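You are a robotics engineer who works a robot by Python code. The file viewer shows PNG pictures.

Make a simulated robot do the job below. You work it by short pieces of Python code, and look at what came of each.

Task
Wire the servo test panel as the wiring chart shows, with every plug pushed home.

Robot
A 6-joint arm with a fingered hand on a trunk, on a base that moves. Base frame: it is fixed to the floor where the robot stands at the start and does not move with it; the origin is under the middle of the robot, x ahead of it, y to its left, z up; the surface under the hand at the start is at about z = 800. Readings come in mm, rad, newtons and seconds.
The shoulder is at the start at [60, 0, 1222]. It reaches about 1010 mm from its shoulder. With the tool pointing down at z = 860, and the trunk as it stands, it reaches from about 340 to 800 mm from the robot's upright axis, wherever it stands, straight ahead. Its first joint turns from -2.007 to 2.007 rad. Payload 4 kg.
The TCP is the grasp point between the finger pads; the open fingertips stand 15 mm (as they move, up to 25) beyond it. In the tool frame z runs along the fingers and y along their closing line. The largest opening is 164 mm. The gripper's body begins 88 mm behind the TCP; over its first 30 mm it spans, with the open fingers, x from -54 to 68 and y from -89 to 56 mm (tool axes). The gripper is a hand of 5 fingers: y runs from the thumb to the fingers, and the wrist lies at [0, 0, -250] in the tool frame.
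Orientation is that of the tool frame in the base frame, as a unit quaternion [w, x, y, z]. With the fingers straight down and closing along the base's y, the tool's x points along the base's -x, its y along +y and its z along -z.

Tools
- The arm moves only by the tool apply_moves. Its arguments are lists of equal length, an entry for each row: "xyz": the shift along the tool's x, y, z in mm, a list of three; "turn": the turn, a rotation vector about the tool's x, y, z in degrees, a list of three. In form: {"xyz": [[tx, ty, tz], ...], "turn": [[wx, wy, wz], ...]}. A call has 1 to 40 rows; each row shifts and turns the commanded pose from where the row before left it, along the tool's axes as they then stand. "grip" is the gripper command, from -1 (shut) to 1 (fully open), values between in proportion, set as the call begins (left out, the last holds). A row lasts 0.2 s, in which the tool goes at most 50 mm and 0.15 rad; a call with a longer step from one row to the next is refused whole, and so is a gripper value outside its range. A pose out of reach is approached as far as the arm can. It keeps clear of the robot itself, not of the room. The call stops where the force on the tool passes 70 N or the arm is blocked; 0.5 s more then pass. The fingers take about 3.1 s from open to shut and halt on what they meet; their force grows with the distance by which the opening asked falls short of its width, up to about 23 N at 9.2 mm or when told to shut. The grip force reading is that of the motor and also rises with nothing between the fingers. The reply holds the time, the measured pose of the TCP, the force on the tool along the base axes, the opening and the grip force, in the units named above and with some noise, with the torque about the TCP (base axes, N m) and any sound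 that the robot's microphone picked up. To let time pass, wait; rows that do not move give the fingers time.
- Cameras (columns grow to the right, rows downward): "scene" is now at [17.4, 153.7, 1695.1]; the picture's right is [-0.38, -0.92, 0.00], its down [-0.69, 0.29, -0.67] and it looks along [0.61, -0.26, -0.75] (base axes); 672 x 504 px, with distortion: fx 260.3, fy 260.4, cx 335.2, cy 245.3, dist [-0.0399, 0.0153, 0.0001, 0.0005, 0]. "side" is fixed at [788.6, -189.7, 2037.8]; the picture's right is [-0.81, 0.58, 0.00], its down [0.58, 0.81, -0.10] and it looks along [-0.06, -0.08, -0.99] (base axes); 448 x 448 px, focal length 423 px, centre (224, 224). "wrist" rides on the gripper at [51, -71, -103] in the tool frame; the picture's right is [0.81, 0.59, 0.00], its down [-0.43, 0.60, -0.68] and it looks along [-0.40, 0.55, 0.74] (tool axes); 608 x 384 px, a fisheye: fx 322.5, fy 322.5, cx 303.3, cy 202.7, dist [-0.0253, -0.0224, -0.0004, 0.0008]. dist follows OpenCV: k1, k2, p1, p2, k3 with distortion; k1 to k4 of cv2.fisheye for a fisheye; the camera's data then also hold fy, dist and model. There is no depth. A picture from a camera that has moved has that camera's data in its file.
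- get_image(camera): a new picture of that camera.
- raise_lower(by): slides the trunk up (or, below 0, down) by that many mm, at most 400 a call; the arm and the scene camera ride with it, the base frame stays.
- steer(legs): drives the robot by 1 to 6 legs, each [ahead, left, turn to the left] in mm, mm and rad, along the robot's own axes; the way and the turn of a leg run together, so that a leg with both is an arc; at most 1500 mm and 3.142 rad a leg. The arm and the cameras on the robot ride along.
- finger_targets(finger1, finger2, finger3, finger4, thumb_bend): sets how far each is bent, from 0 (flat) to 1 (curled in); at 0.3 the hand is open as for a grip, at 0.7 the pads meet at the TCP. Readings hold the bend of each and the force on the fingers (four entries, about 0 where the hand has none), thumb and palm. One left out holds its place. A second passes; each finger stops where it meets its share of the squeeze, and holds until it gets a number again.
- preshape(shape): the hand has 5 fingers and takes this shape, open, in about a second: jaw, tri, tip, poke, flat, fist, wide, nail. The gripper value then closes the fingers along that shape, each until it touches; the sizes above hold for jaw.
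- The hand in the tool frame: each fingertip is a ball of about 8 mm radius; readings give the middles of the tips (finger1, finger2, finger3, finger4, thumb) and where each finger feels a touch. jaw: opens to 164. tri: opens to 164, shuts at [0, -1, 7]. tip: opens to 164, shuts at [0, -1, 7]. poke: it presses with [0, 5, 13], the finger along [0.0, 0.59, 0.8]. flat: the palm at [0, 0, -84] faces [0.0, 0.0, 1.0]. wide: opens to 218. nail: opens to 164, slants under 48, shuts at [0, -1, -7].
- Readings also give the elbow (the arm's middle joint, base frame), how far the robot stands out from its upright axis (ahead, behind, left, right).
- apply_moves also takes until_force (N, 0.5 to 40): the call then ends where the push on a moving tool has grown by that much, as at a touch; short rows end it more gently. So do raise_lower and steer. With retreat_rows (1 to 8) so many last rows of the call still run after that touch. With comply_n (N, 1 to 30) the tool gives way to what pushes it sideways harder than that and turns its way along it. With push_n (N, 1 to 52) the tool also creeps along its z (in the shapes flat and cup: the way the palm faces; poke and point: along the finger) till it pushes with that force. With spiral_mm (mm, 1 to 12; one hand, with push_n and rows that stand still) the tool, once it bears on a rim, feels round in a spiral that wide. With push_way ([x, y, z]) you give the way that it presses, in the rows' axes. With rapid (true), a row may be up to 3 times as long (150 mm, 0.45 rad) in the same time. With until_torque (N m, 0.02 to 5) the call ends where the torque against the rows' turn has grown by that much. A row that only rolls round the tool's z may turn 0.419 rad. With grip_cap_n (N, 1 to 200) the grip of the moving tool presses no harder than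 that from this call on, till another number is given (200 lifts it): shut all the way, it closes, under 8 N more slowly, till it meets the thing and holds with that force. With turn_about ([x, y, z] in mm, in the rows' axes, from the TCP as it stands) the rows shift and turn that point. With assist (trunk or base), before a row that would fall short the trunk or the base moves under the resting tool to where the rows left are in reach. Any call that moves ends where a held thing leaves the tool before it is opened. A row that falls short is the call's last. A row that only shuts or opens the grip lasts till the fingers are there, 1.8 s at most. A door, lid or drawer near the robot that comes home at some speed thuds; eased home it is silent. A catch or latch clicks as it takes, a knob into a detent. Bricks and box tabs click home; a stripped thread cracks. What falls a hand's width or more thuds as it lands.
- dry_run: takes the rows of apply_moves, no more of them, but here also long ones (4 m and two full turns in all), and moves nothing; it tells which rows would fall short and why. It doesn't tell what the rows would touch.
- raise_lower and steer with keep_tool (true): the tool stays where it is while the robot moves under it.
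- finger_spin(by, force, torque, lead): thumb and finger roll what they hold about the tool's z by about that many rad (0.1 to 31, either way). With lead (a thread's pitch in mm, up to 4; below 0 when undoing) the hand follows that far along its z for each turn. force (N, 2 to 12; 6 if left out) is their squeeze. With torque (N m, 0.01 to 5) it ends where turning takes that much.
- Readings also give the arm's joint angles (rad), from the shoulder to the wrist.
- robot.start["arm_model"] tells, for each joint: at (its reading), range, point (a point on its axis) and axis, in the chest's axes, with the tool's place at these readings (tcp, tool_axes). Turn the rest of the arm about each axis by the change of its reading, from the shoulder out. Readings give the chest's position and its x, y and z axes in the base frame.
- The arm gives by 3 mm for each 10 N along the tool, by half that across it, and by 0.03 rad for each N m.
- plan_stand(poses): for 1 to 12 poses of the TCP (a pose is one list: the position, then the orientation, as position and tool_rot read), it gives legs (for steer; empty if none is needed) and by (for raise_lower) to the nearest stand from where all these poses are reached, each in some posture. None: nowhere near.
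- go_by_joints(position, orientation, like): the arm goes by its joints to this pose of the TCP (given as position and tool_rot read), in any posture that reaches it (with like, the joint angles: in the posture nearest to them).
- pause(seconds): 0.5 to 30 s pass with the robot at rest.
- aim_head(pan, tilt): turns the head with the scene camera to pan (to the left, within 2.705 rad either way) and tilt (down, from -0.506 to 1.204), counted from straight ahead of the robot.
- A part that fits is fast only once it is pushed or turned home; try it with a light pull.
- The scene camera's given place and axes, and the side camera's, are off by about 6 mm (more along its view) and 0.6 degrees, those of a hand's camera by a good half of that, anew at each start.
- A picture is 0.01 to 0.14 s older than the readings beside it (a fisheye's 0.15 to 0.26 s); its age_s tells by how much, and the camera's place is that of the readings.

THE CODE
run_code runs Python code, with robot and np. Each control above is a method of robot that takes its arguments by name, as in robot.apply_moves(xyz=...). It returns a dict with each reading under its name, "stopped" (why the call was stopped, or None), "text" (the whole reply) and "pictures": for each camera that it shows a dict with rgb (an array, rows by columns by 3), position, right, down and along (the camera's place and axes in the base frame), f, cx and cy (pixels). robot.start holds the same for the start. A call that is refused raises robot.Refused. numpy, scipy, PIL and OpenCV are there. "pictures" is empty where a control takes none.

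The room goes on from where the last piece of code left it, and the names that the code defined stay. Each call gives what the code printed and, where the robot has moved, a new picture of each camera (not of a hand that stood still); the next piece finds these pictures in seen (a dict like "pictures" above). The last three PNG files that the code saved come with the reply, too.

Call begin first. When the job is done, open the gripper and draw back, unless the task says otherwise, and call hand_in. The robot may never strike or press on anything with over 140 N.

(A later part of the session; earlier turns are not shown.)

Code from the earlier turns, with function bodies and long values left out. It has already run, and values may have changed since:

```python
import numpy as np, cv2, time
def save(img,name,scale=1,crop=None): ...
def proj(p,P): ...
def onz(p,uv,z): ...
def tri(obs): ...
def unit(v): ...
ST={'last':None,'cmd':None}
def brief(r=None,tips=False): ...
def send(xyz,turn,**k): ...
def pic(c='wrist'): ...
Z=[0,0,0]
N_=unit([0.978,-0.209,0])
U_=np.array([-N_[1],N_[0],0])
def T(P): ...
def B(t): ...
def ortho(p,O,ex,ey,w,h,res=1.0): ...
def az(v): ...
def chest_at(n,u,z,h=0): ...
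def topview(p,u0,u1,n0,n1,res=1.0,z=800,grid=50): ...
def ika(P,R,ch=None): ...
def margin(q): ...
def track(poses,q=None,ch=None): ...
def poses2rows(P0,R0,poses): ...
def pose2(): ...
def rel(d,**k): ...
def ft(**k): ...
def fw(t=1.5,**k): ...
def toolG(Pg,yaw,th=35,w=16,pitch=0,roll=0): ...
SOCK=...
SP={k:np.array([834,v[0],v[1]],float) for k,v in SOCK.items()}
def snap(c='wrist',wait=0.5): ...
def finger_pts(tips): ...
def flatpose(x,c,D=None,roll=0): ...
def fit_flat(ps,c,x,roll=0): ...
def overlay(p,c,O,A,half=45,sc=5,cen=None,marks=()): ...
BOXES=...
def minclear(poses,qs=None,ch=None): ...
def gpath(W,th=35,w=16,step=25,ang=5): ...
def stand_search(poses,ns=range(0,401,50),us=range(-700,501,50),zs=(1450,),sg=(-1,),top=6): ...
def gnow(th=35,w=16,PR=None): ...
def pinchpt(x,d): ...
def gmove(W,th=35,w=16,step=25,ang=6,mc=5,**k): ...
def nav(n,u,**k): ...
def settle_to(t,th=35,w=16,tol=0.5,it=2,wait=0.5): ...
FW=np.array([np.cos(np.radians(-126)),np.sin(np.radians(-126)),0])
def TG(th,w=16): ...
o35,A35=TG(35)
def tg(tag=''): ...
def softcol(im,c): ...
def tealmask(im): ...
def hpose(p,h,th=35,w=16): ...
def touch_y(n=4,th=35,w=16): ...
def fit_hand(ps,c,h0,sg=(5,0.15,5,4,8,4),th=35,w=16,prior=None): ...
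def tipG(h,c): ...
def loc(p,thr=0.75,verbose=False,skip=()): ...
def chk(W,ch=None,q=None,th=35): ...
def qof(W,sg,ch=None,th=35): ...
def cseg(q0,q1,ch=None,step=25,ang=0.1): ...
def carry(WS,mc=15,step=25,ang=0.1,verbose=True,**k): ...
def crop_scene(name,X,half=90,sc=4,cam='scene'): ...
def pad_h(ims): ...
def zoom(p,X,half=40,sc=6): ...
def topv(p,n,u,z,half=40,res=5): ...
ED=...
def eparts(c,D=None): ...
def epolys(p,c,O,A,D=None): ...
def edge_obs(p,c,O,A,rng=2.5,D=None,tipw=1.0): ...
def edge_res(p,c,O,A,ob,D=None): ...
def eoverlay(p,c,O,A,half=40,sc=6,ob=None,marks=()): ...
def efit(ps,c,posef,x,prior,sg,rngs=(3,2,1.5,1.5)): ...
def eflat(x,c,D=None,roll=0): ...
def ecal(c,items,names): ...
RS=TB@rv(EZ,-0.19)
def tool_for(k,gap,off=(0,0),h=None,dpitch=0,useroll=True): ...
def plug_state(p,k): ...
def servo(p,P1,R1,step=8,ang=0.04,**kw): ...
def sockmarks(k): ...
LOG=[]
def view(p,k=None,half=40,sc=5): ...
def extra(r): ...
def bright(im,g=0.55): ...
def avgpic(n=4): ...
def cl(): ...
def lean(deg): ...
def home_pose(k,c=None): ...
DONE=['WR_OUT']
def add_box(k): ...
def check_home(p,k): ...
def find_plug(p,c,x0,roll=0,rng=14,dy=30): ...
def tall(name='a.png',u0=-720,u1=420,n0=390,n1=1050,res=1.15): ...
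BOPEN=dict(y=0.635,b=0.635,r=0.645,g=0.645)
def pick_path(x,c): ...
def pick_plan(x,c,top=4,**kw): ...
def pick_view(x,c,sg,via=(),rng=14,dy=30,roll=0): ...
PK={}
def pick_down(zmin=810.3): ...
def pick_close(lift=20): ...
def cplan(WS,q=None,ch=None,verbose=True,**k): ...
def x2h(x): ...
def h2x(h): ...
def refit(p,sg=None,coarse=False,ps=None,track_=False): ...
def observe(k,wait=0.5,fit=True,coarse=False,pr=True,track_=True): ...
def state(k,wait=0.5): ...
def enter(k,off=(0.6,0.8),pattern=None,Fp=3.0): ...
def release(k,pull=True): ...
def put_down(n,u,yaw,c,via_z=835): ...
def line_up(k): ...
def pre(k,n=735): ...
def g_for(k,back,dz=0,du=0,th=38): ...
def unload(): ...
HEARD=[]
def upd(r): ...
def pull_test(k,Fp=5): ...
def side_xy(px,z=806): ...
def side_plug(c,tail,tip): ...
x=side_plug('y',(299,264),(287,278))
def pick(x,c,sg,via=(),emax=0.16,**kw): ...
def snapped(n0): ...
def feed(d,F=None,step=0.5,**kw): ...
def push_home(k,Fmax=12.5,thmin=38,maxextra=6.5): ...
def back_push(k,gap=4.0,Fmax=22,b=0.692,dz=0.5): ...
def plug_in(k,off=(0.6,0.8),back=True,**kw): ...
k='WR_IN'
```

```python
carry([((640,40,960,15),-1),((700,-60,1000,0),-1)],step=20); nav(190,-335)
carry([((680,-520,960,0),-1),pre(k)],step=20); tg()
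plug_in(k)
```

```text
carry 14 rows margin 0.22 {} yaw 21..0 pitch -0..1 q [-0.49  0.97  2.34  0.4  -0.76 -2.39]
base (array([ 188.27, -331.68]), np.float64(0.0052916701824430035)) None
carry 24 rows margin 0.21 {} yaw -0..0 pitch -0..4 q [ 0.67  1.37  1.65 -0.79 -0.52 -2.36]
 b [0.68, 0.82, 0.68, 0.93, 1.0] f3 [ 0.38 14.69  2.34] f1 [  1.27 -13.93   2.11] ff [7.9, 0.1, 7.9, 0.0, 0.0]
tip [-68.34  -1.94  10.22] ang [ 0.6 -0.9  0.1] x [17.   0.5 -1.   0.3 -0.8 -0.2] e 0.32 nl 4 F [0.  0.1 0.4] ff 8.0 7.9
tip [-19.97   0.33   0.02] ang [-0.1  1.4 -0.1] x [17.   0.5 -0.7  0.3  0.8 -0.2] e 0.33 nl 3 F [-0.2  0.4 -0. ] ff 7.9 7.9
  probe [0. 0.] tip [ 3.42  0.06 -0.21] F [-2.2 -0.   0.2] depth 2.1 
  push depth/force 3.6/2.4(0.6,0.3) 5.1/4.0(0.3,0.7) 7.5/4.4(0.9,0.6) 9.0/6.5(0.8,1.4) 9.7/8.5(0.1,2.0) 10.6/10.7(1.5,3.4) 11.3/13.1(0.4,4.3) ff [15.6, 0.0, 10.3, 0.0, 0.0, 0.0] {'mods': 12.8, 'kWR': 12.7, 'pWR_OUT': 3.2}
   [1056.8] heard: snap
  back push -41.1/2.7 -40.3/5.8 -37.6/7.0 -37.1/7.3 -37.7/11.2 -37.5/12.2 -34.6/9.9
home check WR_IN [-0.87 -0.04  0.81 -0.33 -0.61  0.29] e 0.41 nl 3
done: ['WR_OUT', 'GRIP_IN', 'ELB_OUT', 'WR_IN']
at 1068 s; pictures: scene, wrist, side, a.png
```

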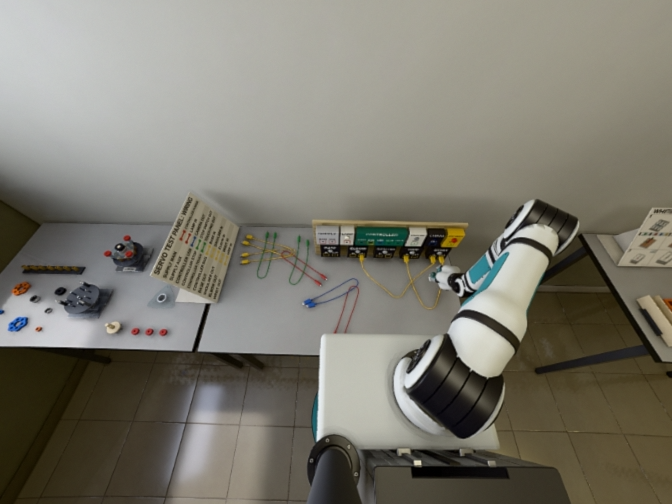

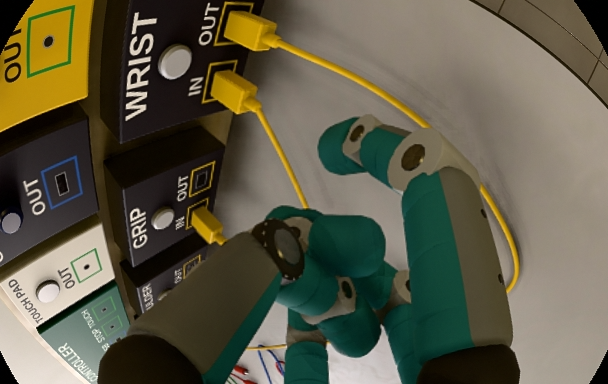

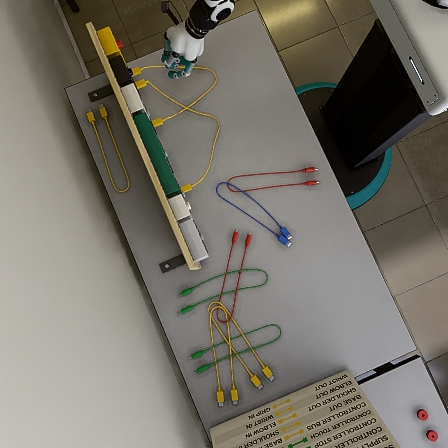

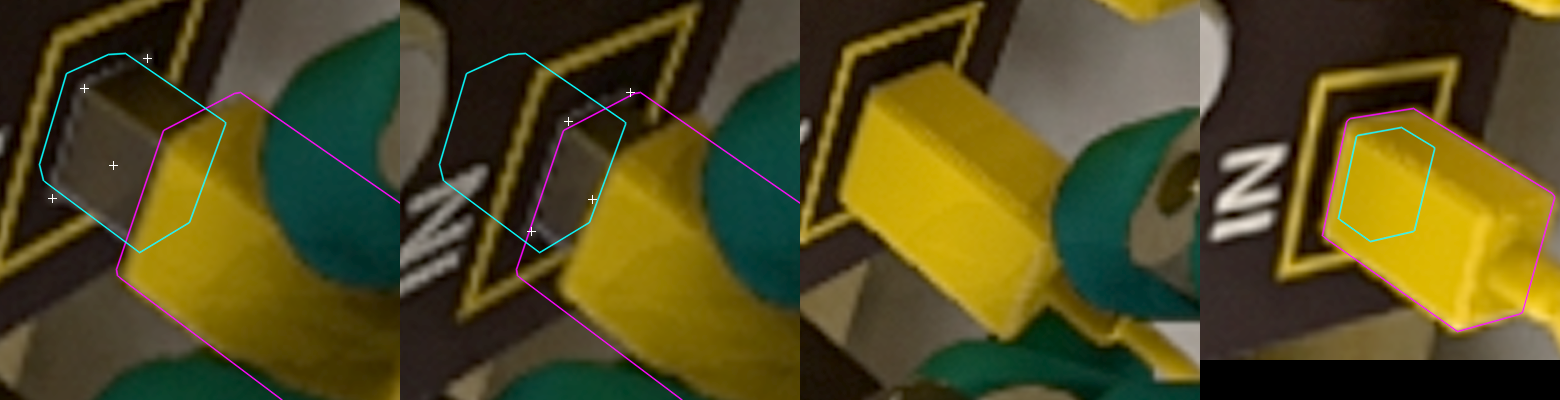

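```python
gmove([(700,-560,1000,0)]); print((np.array(ST['last']['fingertips'])-o35)@A35)
ps_=pic('side')
im=ortho(ps_,B([1150,-1100,0]),-U_,-N_,700,250,1.5)
for n in range(900,1151,25): cv2.putText(im,str(n),(0,int((1150-n)*1.5)+3),0,0.35,(255,0,255)); cv2.line(im,(30,int((1150-n)*1.5)),(40,int((1150-n)*1.5)),(255,0,255))
save(np.vstack([im,topview(ps_,-750,-50,850,1060,1.5,z=1064)]),'a.png')
print(side_plug('y',(106,123),(101,105)),side_plug('y',(93,124),(88,108)))
```

```text
[[ -0.63 -21.07  -0.56]
 [ -1.48   8.34  24.97]
 [ -1.75  21.52  -0.62]
 [-30.24 -11.71  28.15]
 [-48.9   18.06  34.98]]
side fit [ 955.78 -605.86  -94.67] 0.16
side fit [ 995.48 -608.19  -95.36] 0.09
[ 955.78 -605.86  -94.67] [ 995.48 -608.19  -95.36]
at 1069 s; pictures: scene, wrist, side, a.png
```

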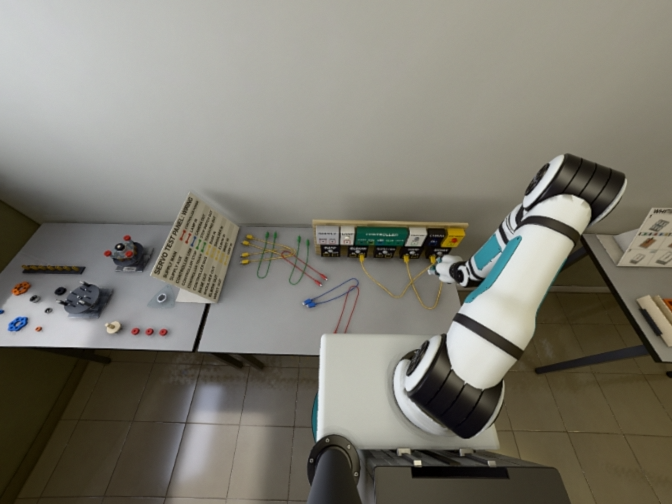

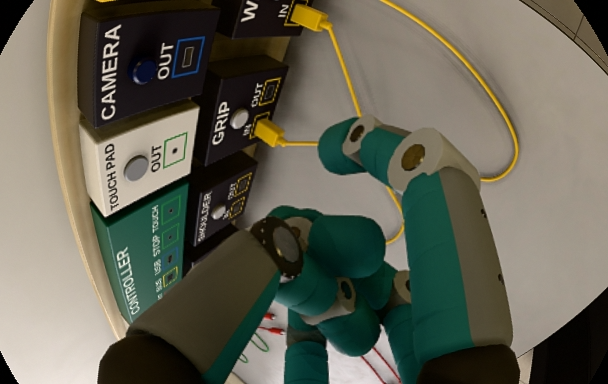

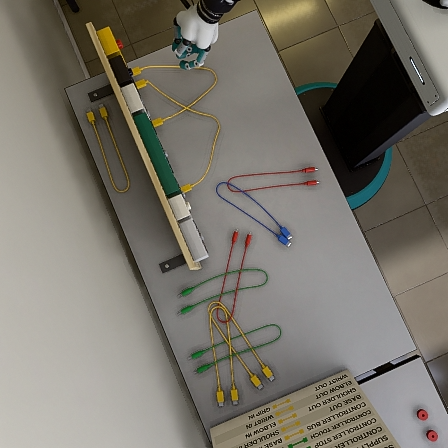

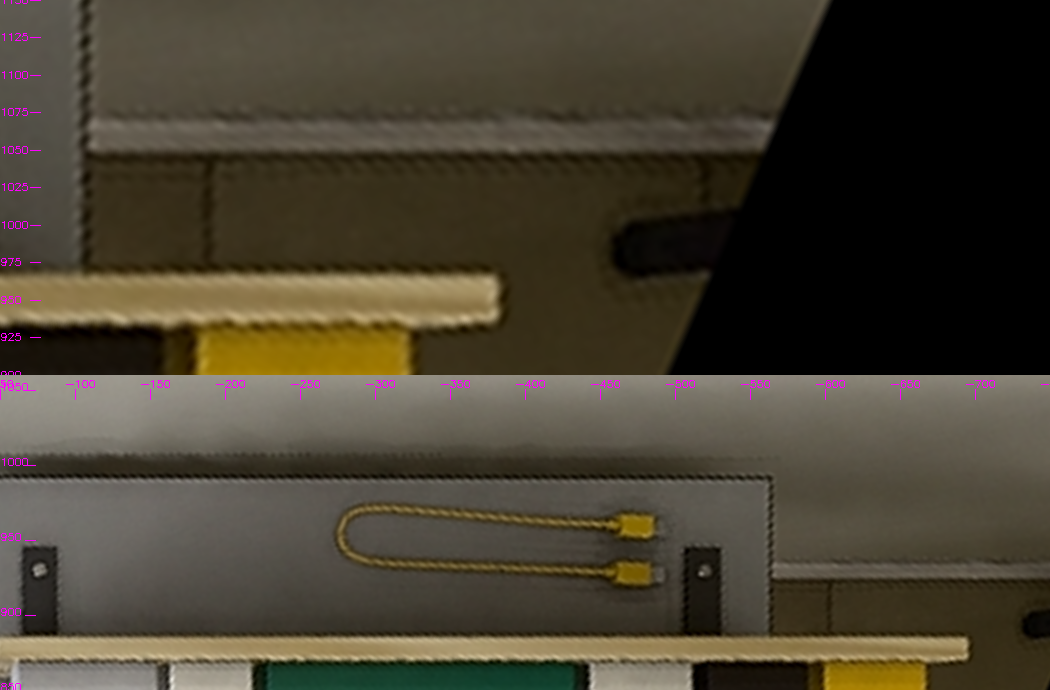

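```python
BOXES['wall']=([1058,-3000,0],[1200,3000,3000]); BOXES['board']=([870,-697,800],[887,-52,1064])
PAIR={}
def set_pair(name):
    global FW,o35,A35
    a={'13':-126,'24':-54}[name]; FW=np.array([np.cos(np.radians(a)),np.sin(np.radians(a)),0]); o35,A35=TG(35); PAIR['n']=name
def hand_spheres(tips=None):
    tips=np.array(ST['last']['fingertips']) if tips is None else tips; S=[]
    for F in finger_pts(tips):
        for j,(a,b) in enumerate(zip(F,F[1:])):
            for s in (0,.33,.67): S.append(np.r_[a+(b-a)*s,8 if j==0 else 9])
    for a in np.arange(10)*np.pi/5:
        for z in(-100,-120): S.append([43*np.cos(a),43*np.sin(a),z,14])
    S+=[[0,0,-150,48],[0,0,-190,50],[0,0,-250,60],[54,-75,-108,24],[35,-48,-135,22]]
    return np.array(S)
set_pair('24')
for th in (15,25,35):
  ps=gpath([(965,-590,1150,-92),(962,-590,845,-92),(958,-590,811,-92)],th,step=40)
  for r in stand_search(ps,ns=[250,300,350,400],us=range(-400,-200,25),sg=(-1,1),top=2):
    ch=chest_at(*r[1:4]); qs,_,_=track(ps,r[6],ch); print(th,*r[:7],{k:v for k,v in minclear(ps,qs,ch).items() if v<40})
set_pair('13')
```

```text
15 0.37 350 -275 1450 0.7 0.54 [0.43, 0.94, 0.0, 1.45, -0.39, 0.69, -2.3] {'table': -1.0, 'mods': 26.8, 'board': 13.1, 'wall': 31.2}
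15 0.36 400 -275 1450 0.73 0.41 [0.46, 0.84, 0.0, 1.64, -0.44, 0.59, -2.27] {'table': -1.0, 'mods': 26.8, 'board': 13.1, 'wall': 31.2}
25 0.37 350 -275 1450 0.74 0.56 [0.36, 0.93, 0.0, 1.51, -0.69, 0.68, -1.98] {'table': -3.9, 'mods': 26.7, 'board': 9.7, 'wall': 29.8}
25 0.37 350 -275 1450 0.41 0.56 [0.36, 0.93, 0.0, 1.51, 2.45, -0.68, 1.16] {'table': -3.9, 'mods': 26.7, 'board': 9.8, 'wall': 29.8}
35 0.37 350 -275 1450 0.68 0.66 [0.3, 0.95, 0.0, 1.54, 2.17, -0.74, 1.45] {'table': -6.6, 'mods': 15.4, 'board': -8.7, 'wall': 28.4}
35 0.37 350 -275 1450 0.68 0.66 [0.3, 0.95, 0.0, 1.54, -0.97, 0.74, -1.69] {'table': -6.6, 'mods': 15.4, 'board': -8.7, 'wall': 28.4}
at 1069 s; pictures: none, as the robot has not moved
```

```python
FN=['finger1','finger2','finger3','finger4','thumb_bend']
def tuck(order):
    fw(2.0,finger1=0.5,finger2=0.5,finger4=0.5,finger3=0.5,thumb_bend=0.5)
    for f in order: fw(2.2,**{f:1.0})
    print(((np.array(ST['last']['fingertips'])-o35)@A35).round(1).tolist())
carry([((660,-520,1230,-30),-1)],step=30)
set_pair('24'); tuck(['thumb_bend','finger1','finger3']); ft(finger2=0.635,finger4=0.635)
nav(345,-270)
th=25; q1=ika(*toolG((962,-590,1200),-92,th))[0]; print(q1)
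qs,ps=cseg(np.array(ST['last']['joint angles']),q1); print(min(margin(q) for q in qs),{k:v for k,v in minclear(ps,qs).items() if v<60})
send(*poses2rows(*pose2(),ps)); brief(); print(gnow(th))
```

```text
carry 10 rows margin 0.05 {} yaw -3..-30 pitch -0..3 q [ 0.37  0.17  2.52  0.52 -0.18 -2.89]
[[-25.6, 8.5, 25.4], [-8.2, -46.6, -5.0], [-7.1, 0.1, 18.7], [-9.5, 47.1, -5.4], [-46.1, -17.6, 32.4]]
base (array([ 350.42, -267.88]), np.float64(0.003960193970961756)) None
[ 0.38  0.77  0.    1.54 -0.61  0.77 -2.11]
0.12581807259128253 {'wall': 32.4}
t 1092.6 pos [817.8, -778.5, 1206.2] F [-1.1, 0.1, -0.2] T [0.0, -0.01, -0.02] w 19.9 gf 0.0 stop None q [0.374, 0.759, 0.0, 1.557, -0.616, 0.77, -2.094]
  + ["joints allow a turn about the tool's z of: [5.061, -0.873]"]
[ 962.37 -588.6  1198.82  -92.09   -0.29    0.12]
at 1093 s; pictures: scene, wrist, side
```

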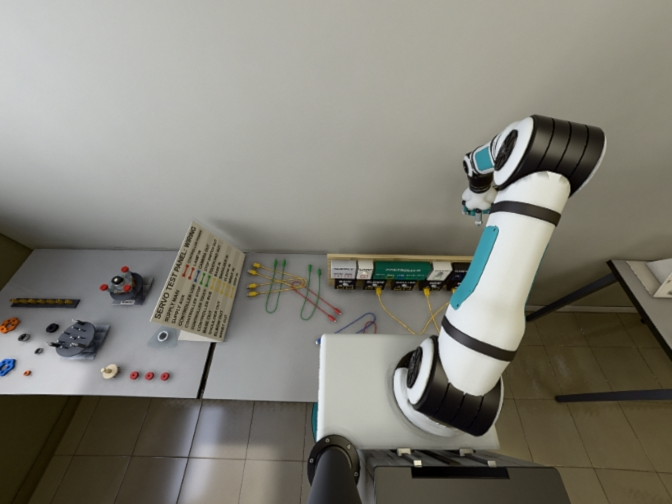

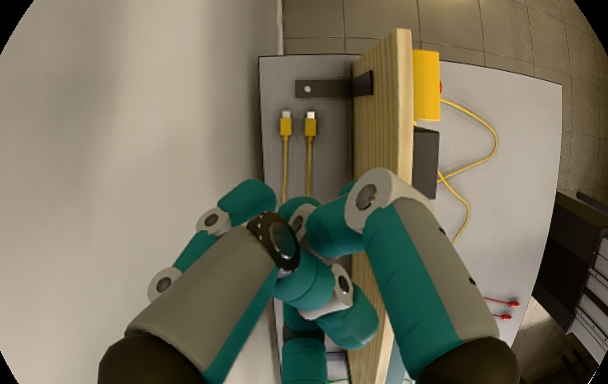

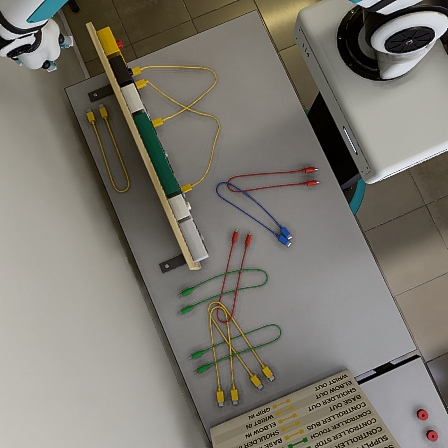

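```python
r=gmove([(966,-585,1050,-92),(964,-585,860,-92)],th=25,step=10,until_force=4); print(r['stopped'],gnow(25))
p=snap(); xa,e=find_plug(p,'y',[956,-606,-94],rng=8,dy=10); xb_,e2=find_plug(p,'y',[995,-608,-94],rng=8,dy=10); print(xa,e,xb_,e2)
save(pad_h([overlay(p,'y',*flatpose(xa,'y'),half=55,sc=4),overlay(p,'y',*flatpose(xb_,'y'),half=55,sc=4)]),'a.png')
```

```text
None [ 966.39 -583.46  861.19  -92.      0.24    0.06]
[ 953.46 -605.47  -94.25] 0.33241878718181744 [ 993.64 -608.3   -93.07] 0.264253116429983
at 1108 s; pictures: scene, wrist, side, a.png
```

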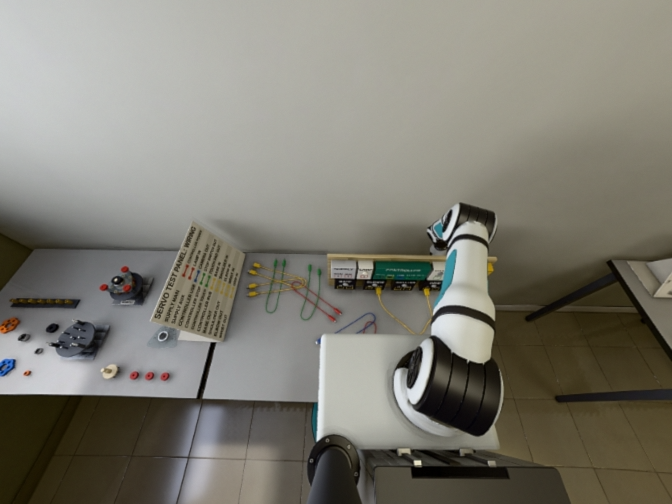

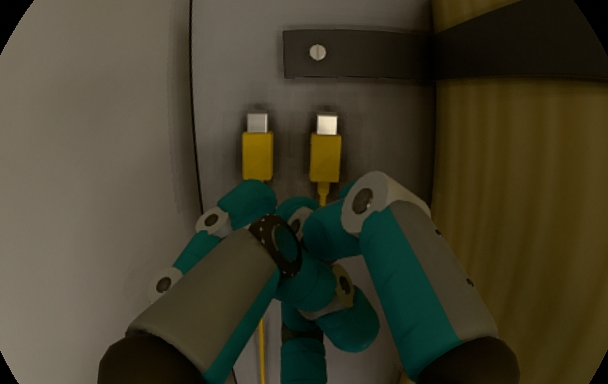

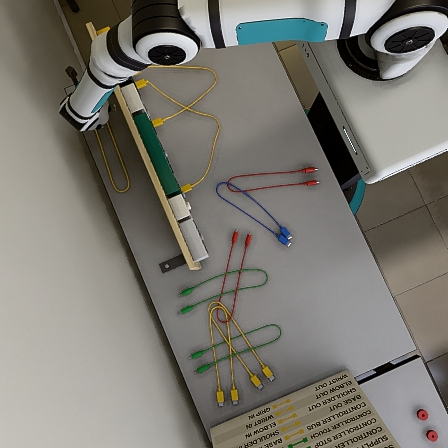

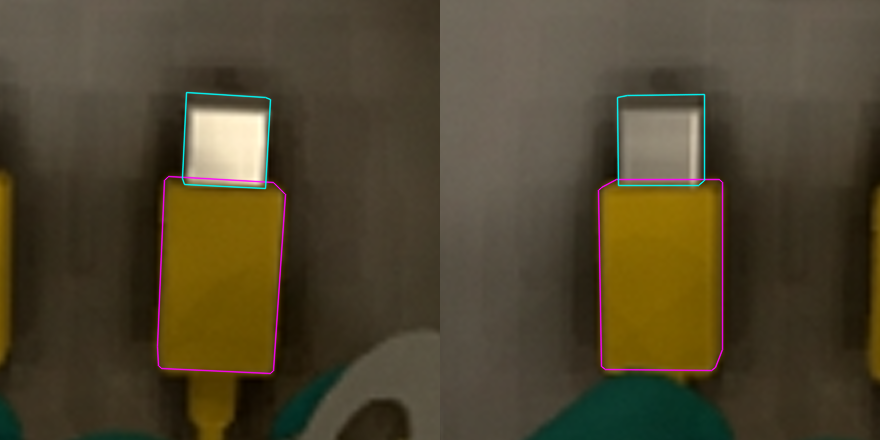

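```python
g=pinchpt(xa,16)
r=gmove([(*g,840,-94),(*g,825,-94)],th=25,step=5,until_force=4); print(r['stopped']); print(settle_to([*g,825],th=25,tol=0.7))
r=rel([0,0,-17],step=1,until_force=1.6); upd(robot.pause(seconds=0.5)); print(gnow(25),ST['last'].get('touch'),ST['last']['mean force'])
assert gnow(25)[2]<814
for i in range(3):
    rel([0,0,0.8]); r=upd(robot.pause(seconds=0.5))
    if not any(a is not None for a in (r.get('touch') or [])): break
ft(finger2=0.655,finger4=0.655); ft(finger2=0.8,finger4=0.8); upd(robot.pause(seconds=0.6)); print(ST['last']['finger forces'])
r=gmove([(g[0]+8,g[1],850,-94)],th=25,step=5,until_force=4); print(r['stopped'],r['finger forces'])
r=gmove([(966,-570,1100,-92),(966,-560,1200,-92)],th=25,step=12,until_force=4); print(r['stopped'],r['finger forces'],gnow(25))
```

```text
None
[ 955.98 -590.09  823.83  -93.6    -0.02   -0.15]
[ 955.56 -590.25  816.16  -93.57    0.05   -0.23] None [-0.28, -0.03, 0.32]
Traceback (most recent call last):
  File "code84", line 5, in <module>
    assert gnow(25)[2]<814
           ^^^^^^^^^^^^^^^
AssertionError
at 1115 s; pictures: scene, wrist, side
```

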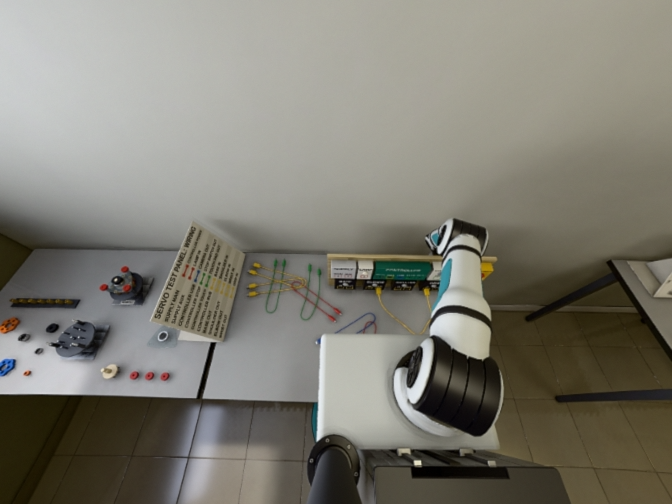

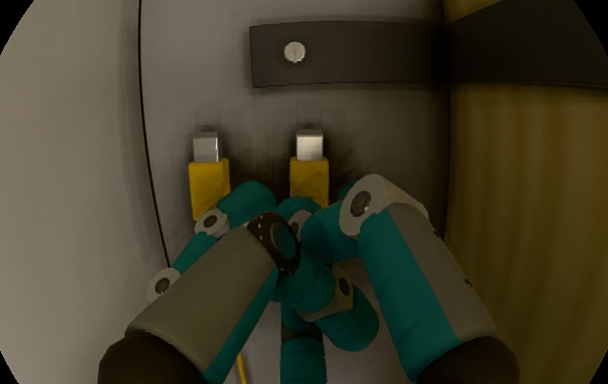

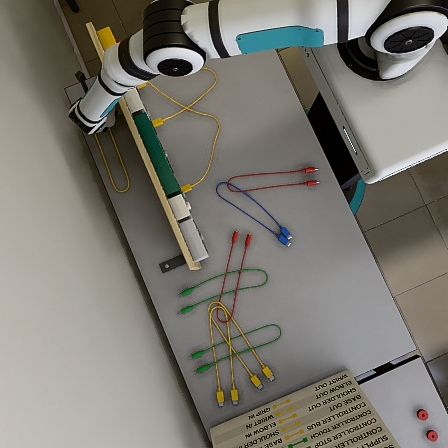

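```python
for i in range(4):
    r=rel([0,0,808.5-gnow(25)[2]],step=1,until_force=1.8); upd(robot.pause(seconds=0.5)); print(gnow(25),ST['last'].get('touch'),ST['last']['mean force'])
    if ST['last'].get('touch') or gnow(25)[2]<812: break
assert gnow(25)[2]<814
for i in range(3):
    rel([0,0,0.8]); r=upd(robot.pause(seconds=0.5))
    if not any(a is not None for a in (r.get('touch') or [])): break
ft(finger2=0.655,finger4=0.655); ft(finger2=0.8,finger4=0.8); upd(robot.pause(seconds=0.6)); print(ST['last']['finger forces'])
r=gmove([(g[0]+8,g[1],850,-94)],th=25,step=5,until_force=4,mc=0); print(r['stopped'],r['finger forces'])
r=gmove([(966,-570,1100,-92),(966,-560,1200,-92)],th=25,step=12,until_force=4); print(r['stopped'],r['finger forces'],gnow(25))
```

```text
[ 954.87 -589.98  811.85  -93.61    0.02   -0.2 ] None [-0.06, 0.37, 0.35]
[0.0, 7.9, 0.1, 7.7, 0.0, 0.0]
None [0.0, 7.8, 0.1, 7.9, 0.0, 0.0]
None [0.0, 7.8, 0.0, 7.8, 0.1, 0.0] [ 964.47 -557.38 1200.87  -92.01   -0.06   -0.16]
at 1138 s; pictures: scene, wrist, side
```

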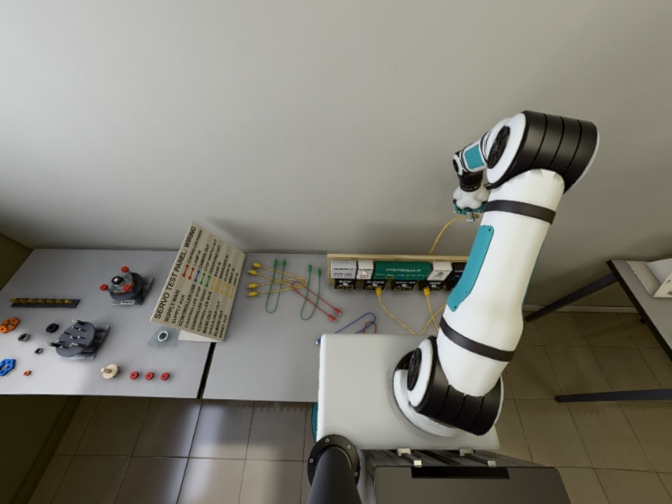

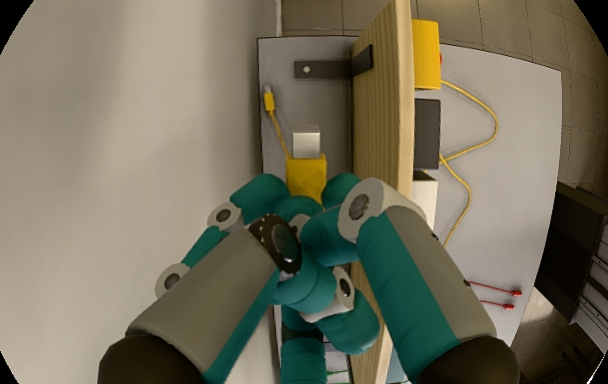

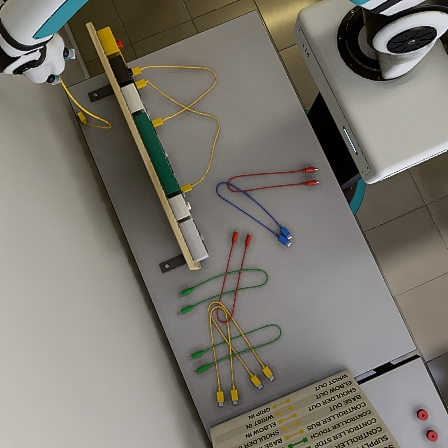

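```python
WS=[((966,-590,1340,-92,5),1),((950,-580,1480,-70,-15),1),((940,-570,1610,-50,-35),1)]
_=cplan(WS)
carry(WS,step=12); upd(robot.pause(seconds=2)); print(ST['last']['finger forces'],gnow())
crop_scene('a.png',[950,-540,1200],half=110,sc=3)
```

```text
carry 18 rows margin 0.20 {'wall': 27.7} yaw -92..-50 pitch -35..9 q [ 0.31 -0.11  2.03 -1.48  0.53 -2.09]
carry 35 rows margin 0.20 {'wall': 27.7} yaw -92..-50 pitch -35..10 q [ 0.31 -0.11  2.03 -1.48  0.53 -2.09]
[0.0, 7.9, 0.1, 7.8, 0.1, 0.0] [ 937.19 -569.74 1607.78  -50.03  -34.95   -0.05]
at 1150 s; pictures: scene, wrist, side, a.png
```

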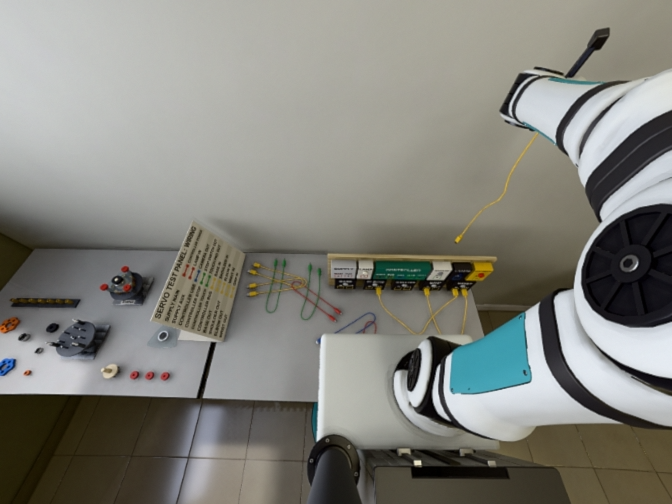

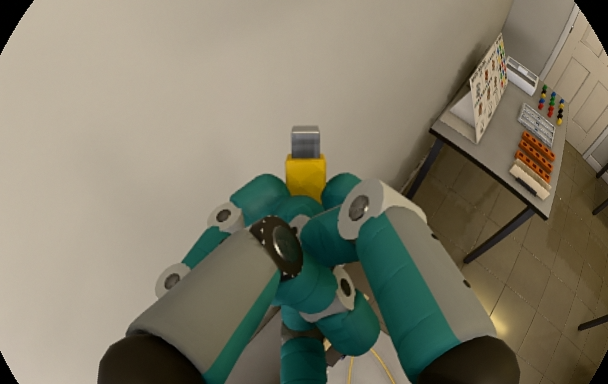

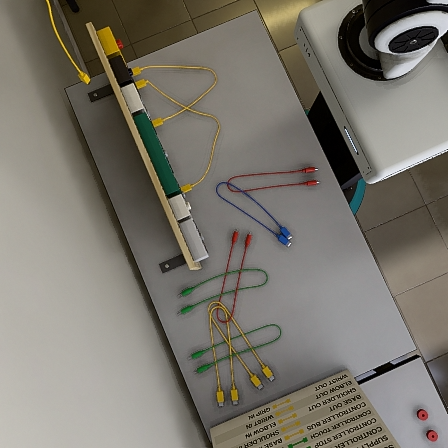

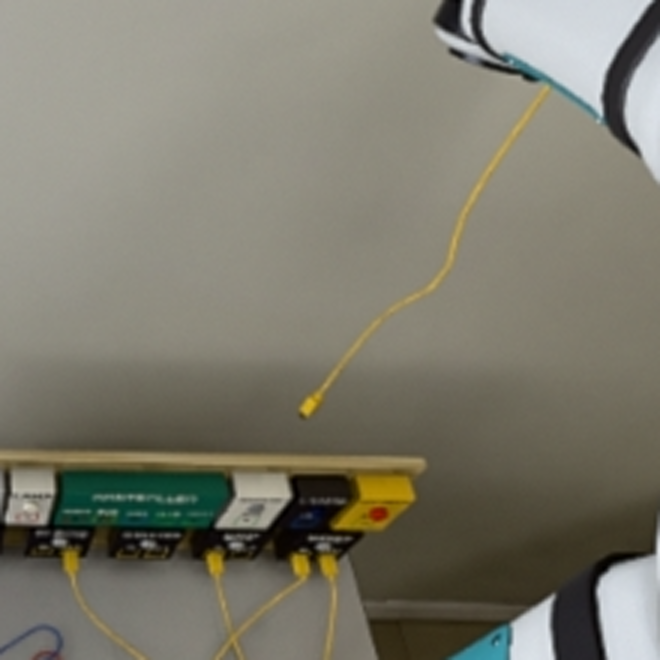

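```python
X,e=tri([(pic('scene'),(456.5,243)),(pic('side'),(88,83))]); X=T(X); print(X,e); assert X[2]>1078
nav(10,-250); print(gnow())
WS=[((530,-560,1450,-60,-15),1),((490,-600,1340,-90,0),1)]
carry(WS,step=12); upd(robot.pause(seconds=2)); print(ST['last']['finger forces'],gnow())
ps_=tall(u0=-750,u1=-100,n0=390,n1=900,res=1.5)
```

```text
[ 938.44 -571.4  1031.39] [0.30820752035534327, 0.49644425095800004]
Traceback (most recent call last):
  File "code87", line 2, in <module>
    X,e=tri([(pic('scene'),(456.5,243)),(pic('side'),(88,83))]); X=T(X); print(X,e); assert X[2]>1078
                                                                                            ^^^^^^^^^
AssertionError
at 1150 s; pictures: none, as the robot has not moved
```

```python
carry([((950,-575,1700,-50,-42),1)],step=12); upd(robot.pause(seconds=2))
def yblob(p,uv,r=14):
    a=softcol(p['rgb'],'y'); a=cv2.blur(a,(4,4)); x0,y0=int(uv[0]-r),int(uv[1]-r); w=a[y0:y0+2*r,x0:x0+2*r]; w=np.where(w>0.8*w.max(),w,0); Y,X=np.mgrid[:2*r,:2*r]; return np.array([x0+(X*w).sum()/w.sum()-.5,y0+(Y*w).sum()/w.sum()-.5])
psc,ps_=pic('scene'),pic('side'); G=B([948,-575,1140]); a,b=yblob(psc,proj(psc,G)[0]),yblob(ps_,proj(ps_,G)[0]); X,e=tri([(psc,a),(ps_,b)]); print(a,b,T(X),e)
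save(pad_h([zoom(psc,a,40,5),zoom(ps_,b,40,5)]),'a.png')
```

```text
carry 8 rows margin 0.19 {} yaw -50..-50 pitch -42..-36 q [ 0.3  -0.12  1.9  -1.47  0.56 -2.18]
[470.69 221.51] [65.23 54.05] [ 941.53 -572.03 1170.69] [0.4298587243233844, 0.7425127107275972]
at 1154 s; pictures: scene, wrist, side, a.png
```

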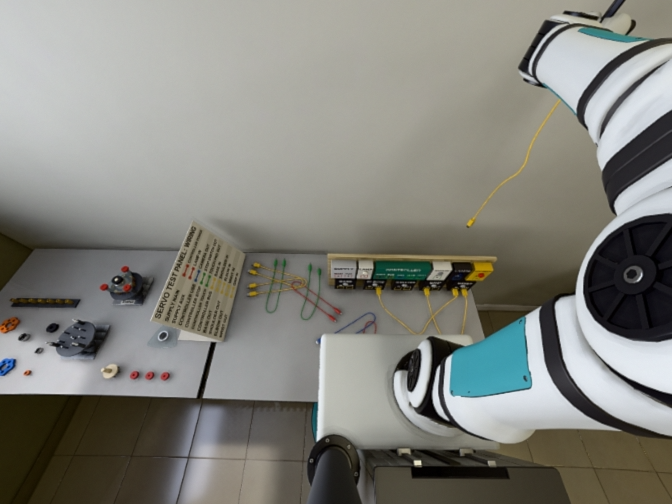

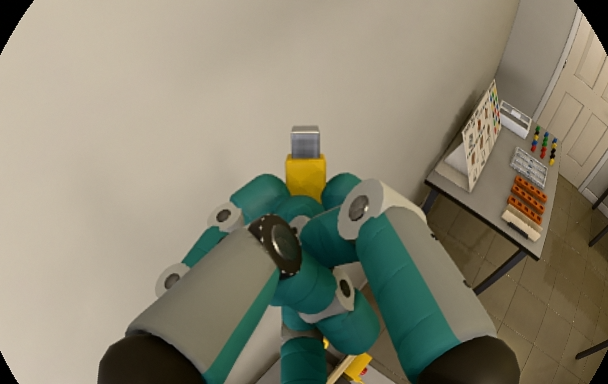

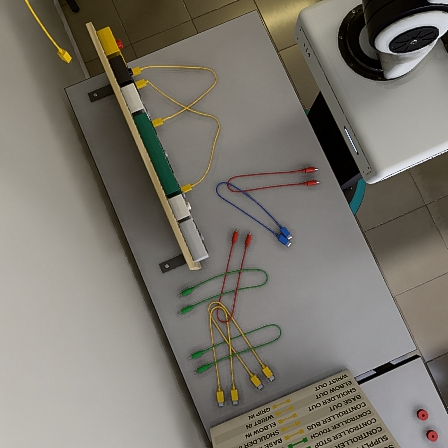

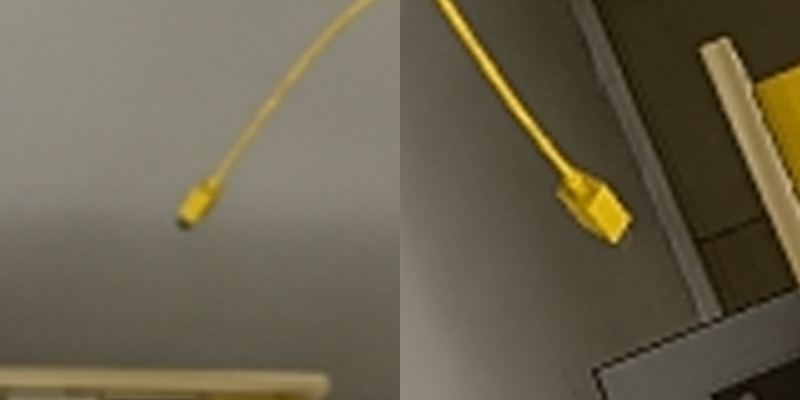

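```python
nav(10,-250); print(gnow())
WS=[((530,-600,1500,-60,-15),1),((500,-640,1370,-90,0),1)]
carry(WS,step=12); upd(robot.pause(seconds=2)); print(ST['last']['finger forces'],gnow())
psc,ps_=pic('scene'),pic('side'); G=B([510,-600,880]); a,b=yblob(psc,proj(psc,G)[0],25),yblob(ps_,proj(ps_,G)[0],25); X,e=tri([(psc,a),(ps_,b)]); print(a,b,T(X),e)
save(pad_h([zoom(psc,a,40,5),zoom(ps_,b,40,5)]),'a.png')
```

```text
base (array([   6.6 , -250.04]), np.float64(0.0038620069472473095)) None
[ 607.34 -556.65 1699.44  -50.14  -42.31    0.11]
carry 31 rows margin 0.19 {} yaw -51..-90 pitch -41..-0 q [ 0.52  0.3   1.86 -0.76  0.81 -2.22]
[0.0, 7.9, 0.0, 7.8, 0.0, 0.0] [ 501.69 -640.17 1371.91  -89.63   -0.15    0.22]
[477.14 278.47] [241.14  42.46] [ 499.94 -633.14  885.98] [10.803249306093656, 15.864430341911342]
at 1167 s; pictures: scene, wrist, side, a.png
```

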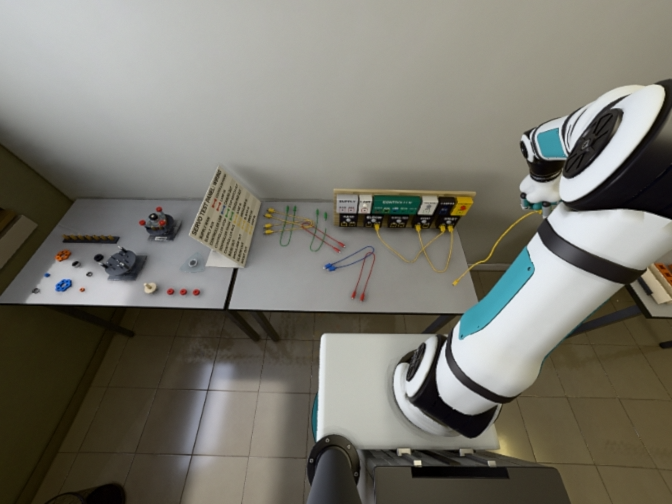

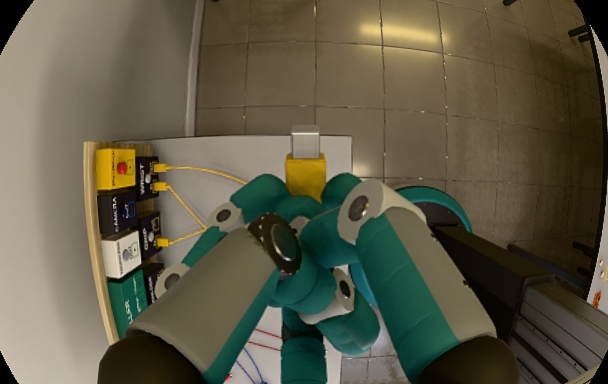

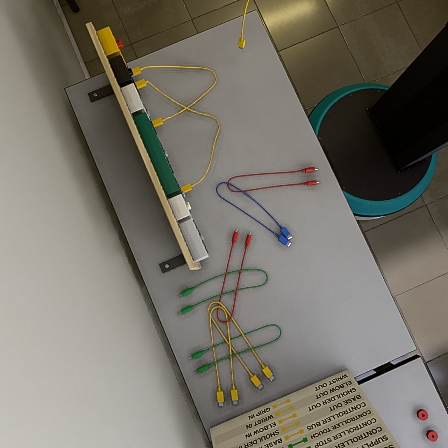

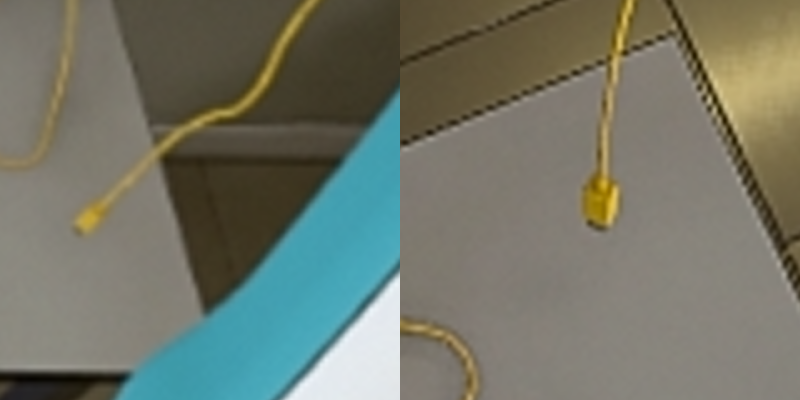

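```python
WS=[((510,-635,1300,-90),1),((515,-590,1240,-90),1),((520,-500,1100,-90),1),((530,-420,980,-50),1),((560,-350,880,0),-1)]
_=cplan(WS)
carry(WS,step=15); print(ST['last']['finger forces'])
gmove([(560,-350,826,0,10)],step=10)
for i in range(3):
    r=rel([0,0,810-gnow()[2]],step=1,until_force=1.6)
    if gnow()[2]<813.5: break
print(gnow()); ft(finger2=0.66,finger4=0.66); ft(finger2=0.63,finger4=0.63); rel([0,0,30],step=6); gmove([(600,-380,1020,0)])
set_pair('13'); tuck(['thumb_bend','finger4','finger2']); ft(finger1=0.635,finger3=0.635)
ps_=tall(u0=-750,u1=-100,n0=390,n1=900,res=1.5)
```

```text
carry 85 rows margin 0.47 {} yaw -90..-360 pitch -3..46 q [ 0.28  1.33  1.88 -0.25 -0.67  2.49]
carry 94 rows margin 0.47 {} yaw -90..-360 pitch -3..46 q [ 0.28  1.33  1.88 -0.25 -0.67  2.49]
[0.0, 7.9, 0.1, 7.7, 0.0, 0.0]
[ 560.87 -351.67  809.78    0.37    9.95    0.12]
[[-7.5, -46.7, -5.5], [-8.1, -0.3, 18.7], [-8.0, 47.3, -4.9], [-24.8, -8.0, 25.7], [-47.0, 17.9, 32.7]]
at 1216 s; pictures: scene, wrist, side, a.png
```

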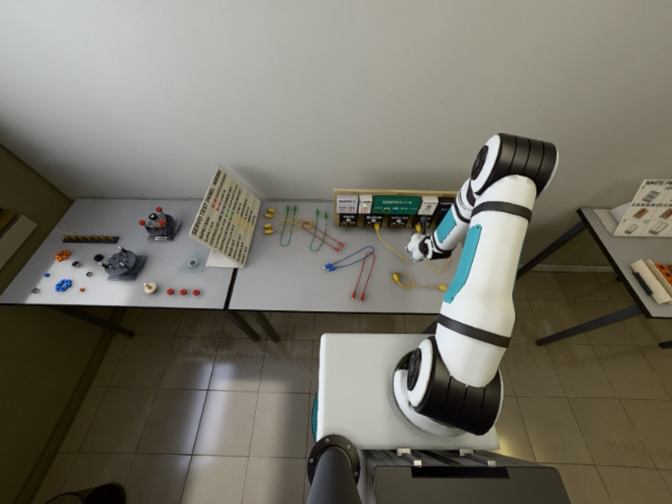

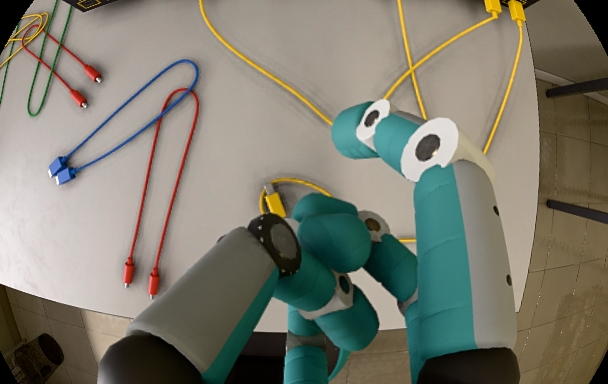

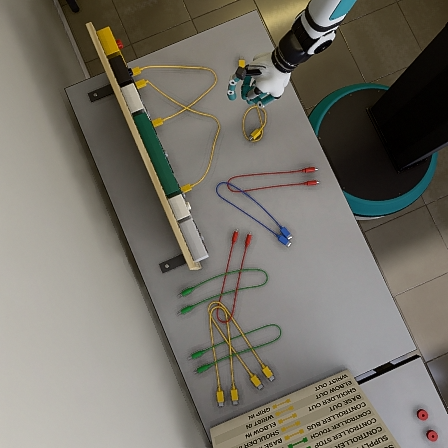

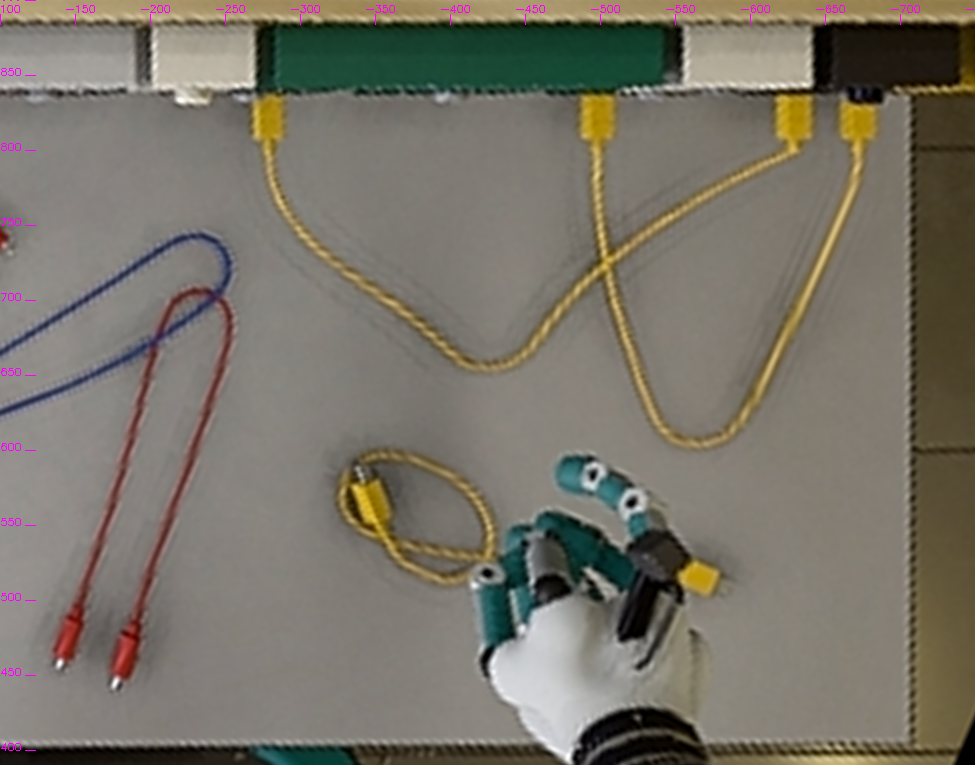

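```python
nav(150,-330)
x=np.array([578,-342,20.]); pick_plan(x,'y',top=2)
a=pick_view(x,'y',-1,rng=10,dy=20)
save(pad_h([a,topv(PK['p'],560,-365,804,65,4)]),'a.png')
```

```text
base (array([ 151.41, -332.4 ]), np.float64(0.0067260151181414984)) None
here 0.19 151.40860930495225 -332.39777831438687 1450.2 0.19 0.96 [0.14, 1.4, 0.0, 2.21, -0.32, -1.05, -2.76] [0.29, 1.26, 0.0, 2.28, -0.43, -0.96, -2.8]
0.38 50 -400 1450 0.4 0.76 [-0.13, 1.33, 0.0, 2.02, -0.18, -0.81, -2.57] [-0.01, 1.21, 0.0, 2.09, -0.28, -0.76, -2.59]
0.37 150 -200 1450 0.42 0.74 [0.67, 1.35, 0.0, 2.12, 2.42, 0.82, 0.25] [0.73, 1.22, 0.0, 2.15, 2.29, 0.74, 0.34]
{'table': 1.3}
carry 48 rows margin 0.24 {} yaw 60..380 pitch -0..69 q [ 0.15  1.28  2.32 -0.32 -1.03 -2.76]
plug [ 577.57 -339.33   32.36] res 0.32
at 1232 s; pictures: scene, wrist, side, a.png
```

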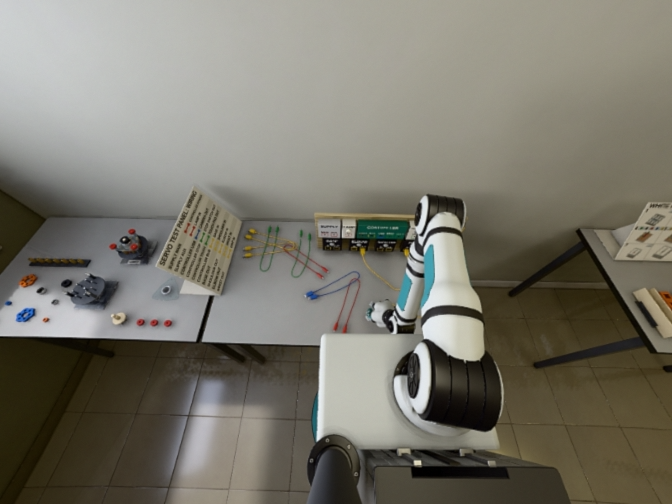

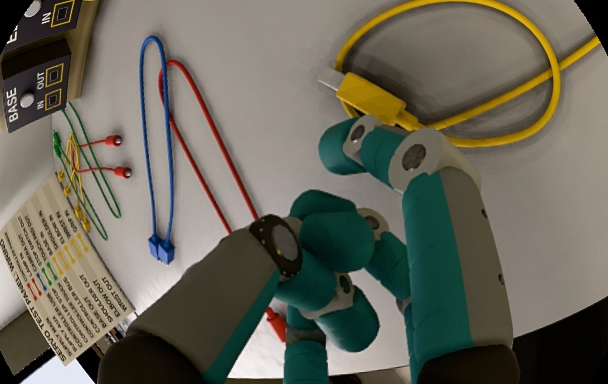

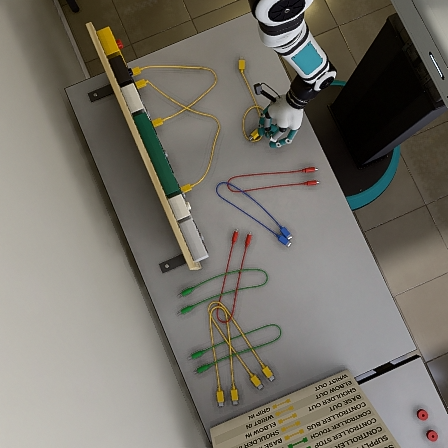

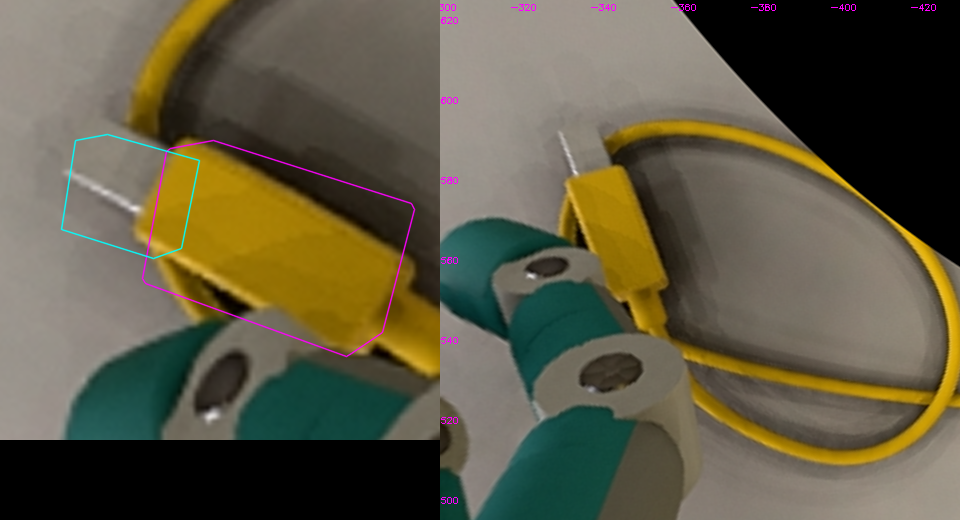

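```python
gmove([(560,-330,930,20)])
x=side_plug('y',(243,72),(241,55)); pick_plan(x,'y',top=2)
```

```text
side fit [ 511.15 -575.27 -113.38] 0.09
here 0.4 151.40270979164202 -330.45613849306505 1449.9 0.62 0.61 [0.28, 1.33, 0.0, 1.75, -1.35, 0.62, 0.53] [0.26, 1.21, 0.0, 1.94, -1.44, 0.61, 0.65]
here 0.39 151.40270979164202 -330.45613849306505 1449.9 0.39 0.61 [0.28, 1.33, 0.0, 1.75, 1.79, -0.62, -2.61] [0.26, 1.21, 0.0, 1.94, 1.7, -0.61, -2.49]
0.4 150 -350 1450 0.61 0.6 [0.23, 1.33, 0.0, 1.76, -1.32, 0.62, 0.54] [0.21, 1.21, 0.0, 1.95, -1.4, 0.61, 0.67]
0.4 150 -350 1450 0.4 0.6 [0.23, 1.33, 0.0, 1.76, 1.82, -0.62, -2.6] [0.21, 1.21, 0.0, 1.95, 1.74, -0.61, -2.48]
{'table': 1.3}
at 1233 s; pictures: scene, wrist, side
```

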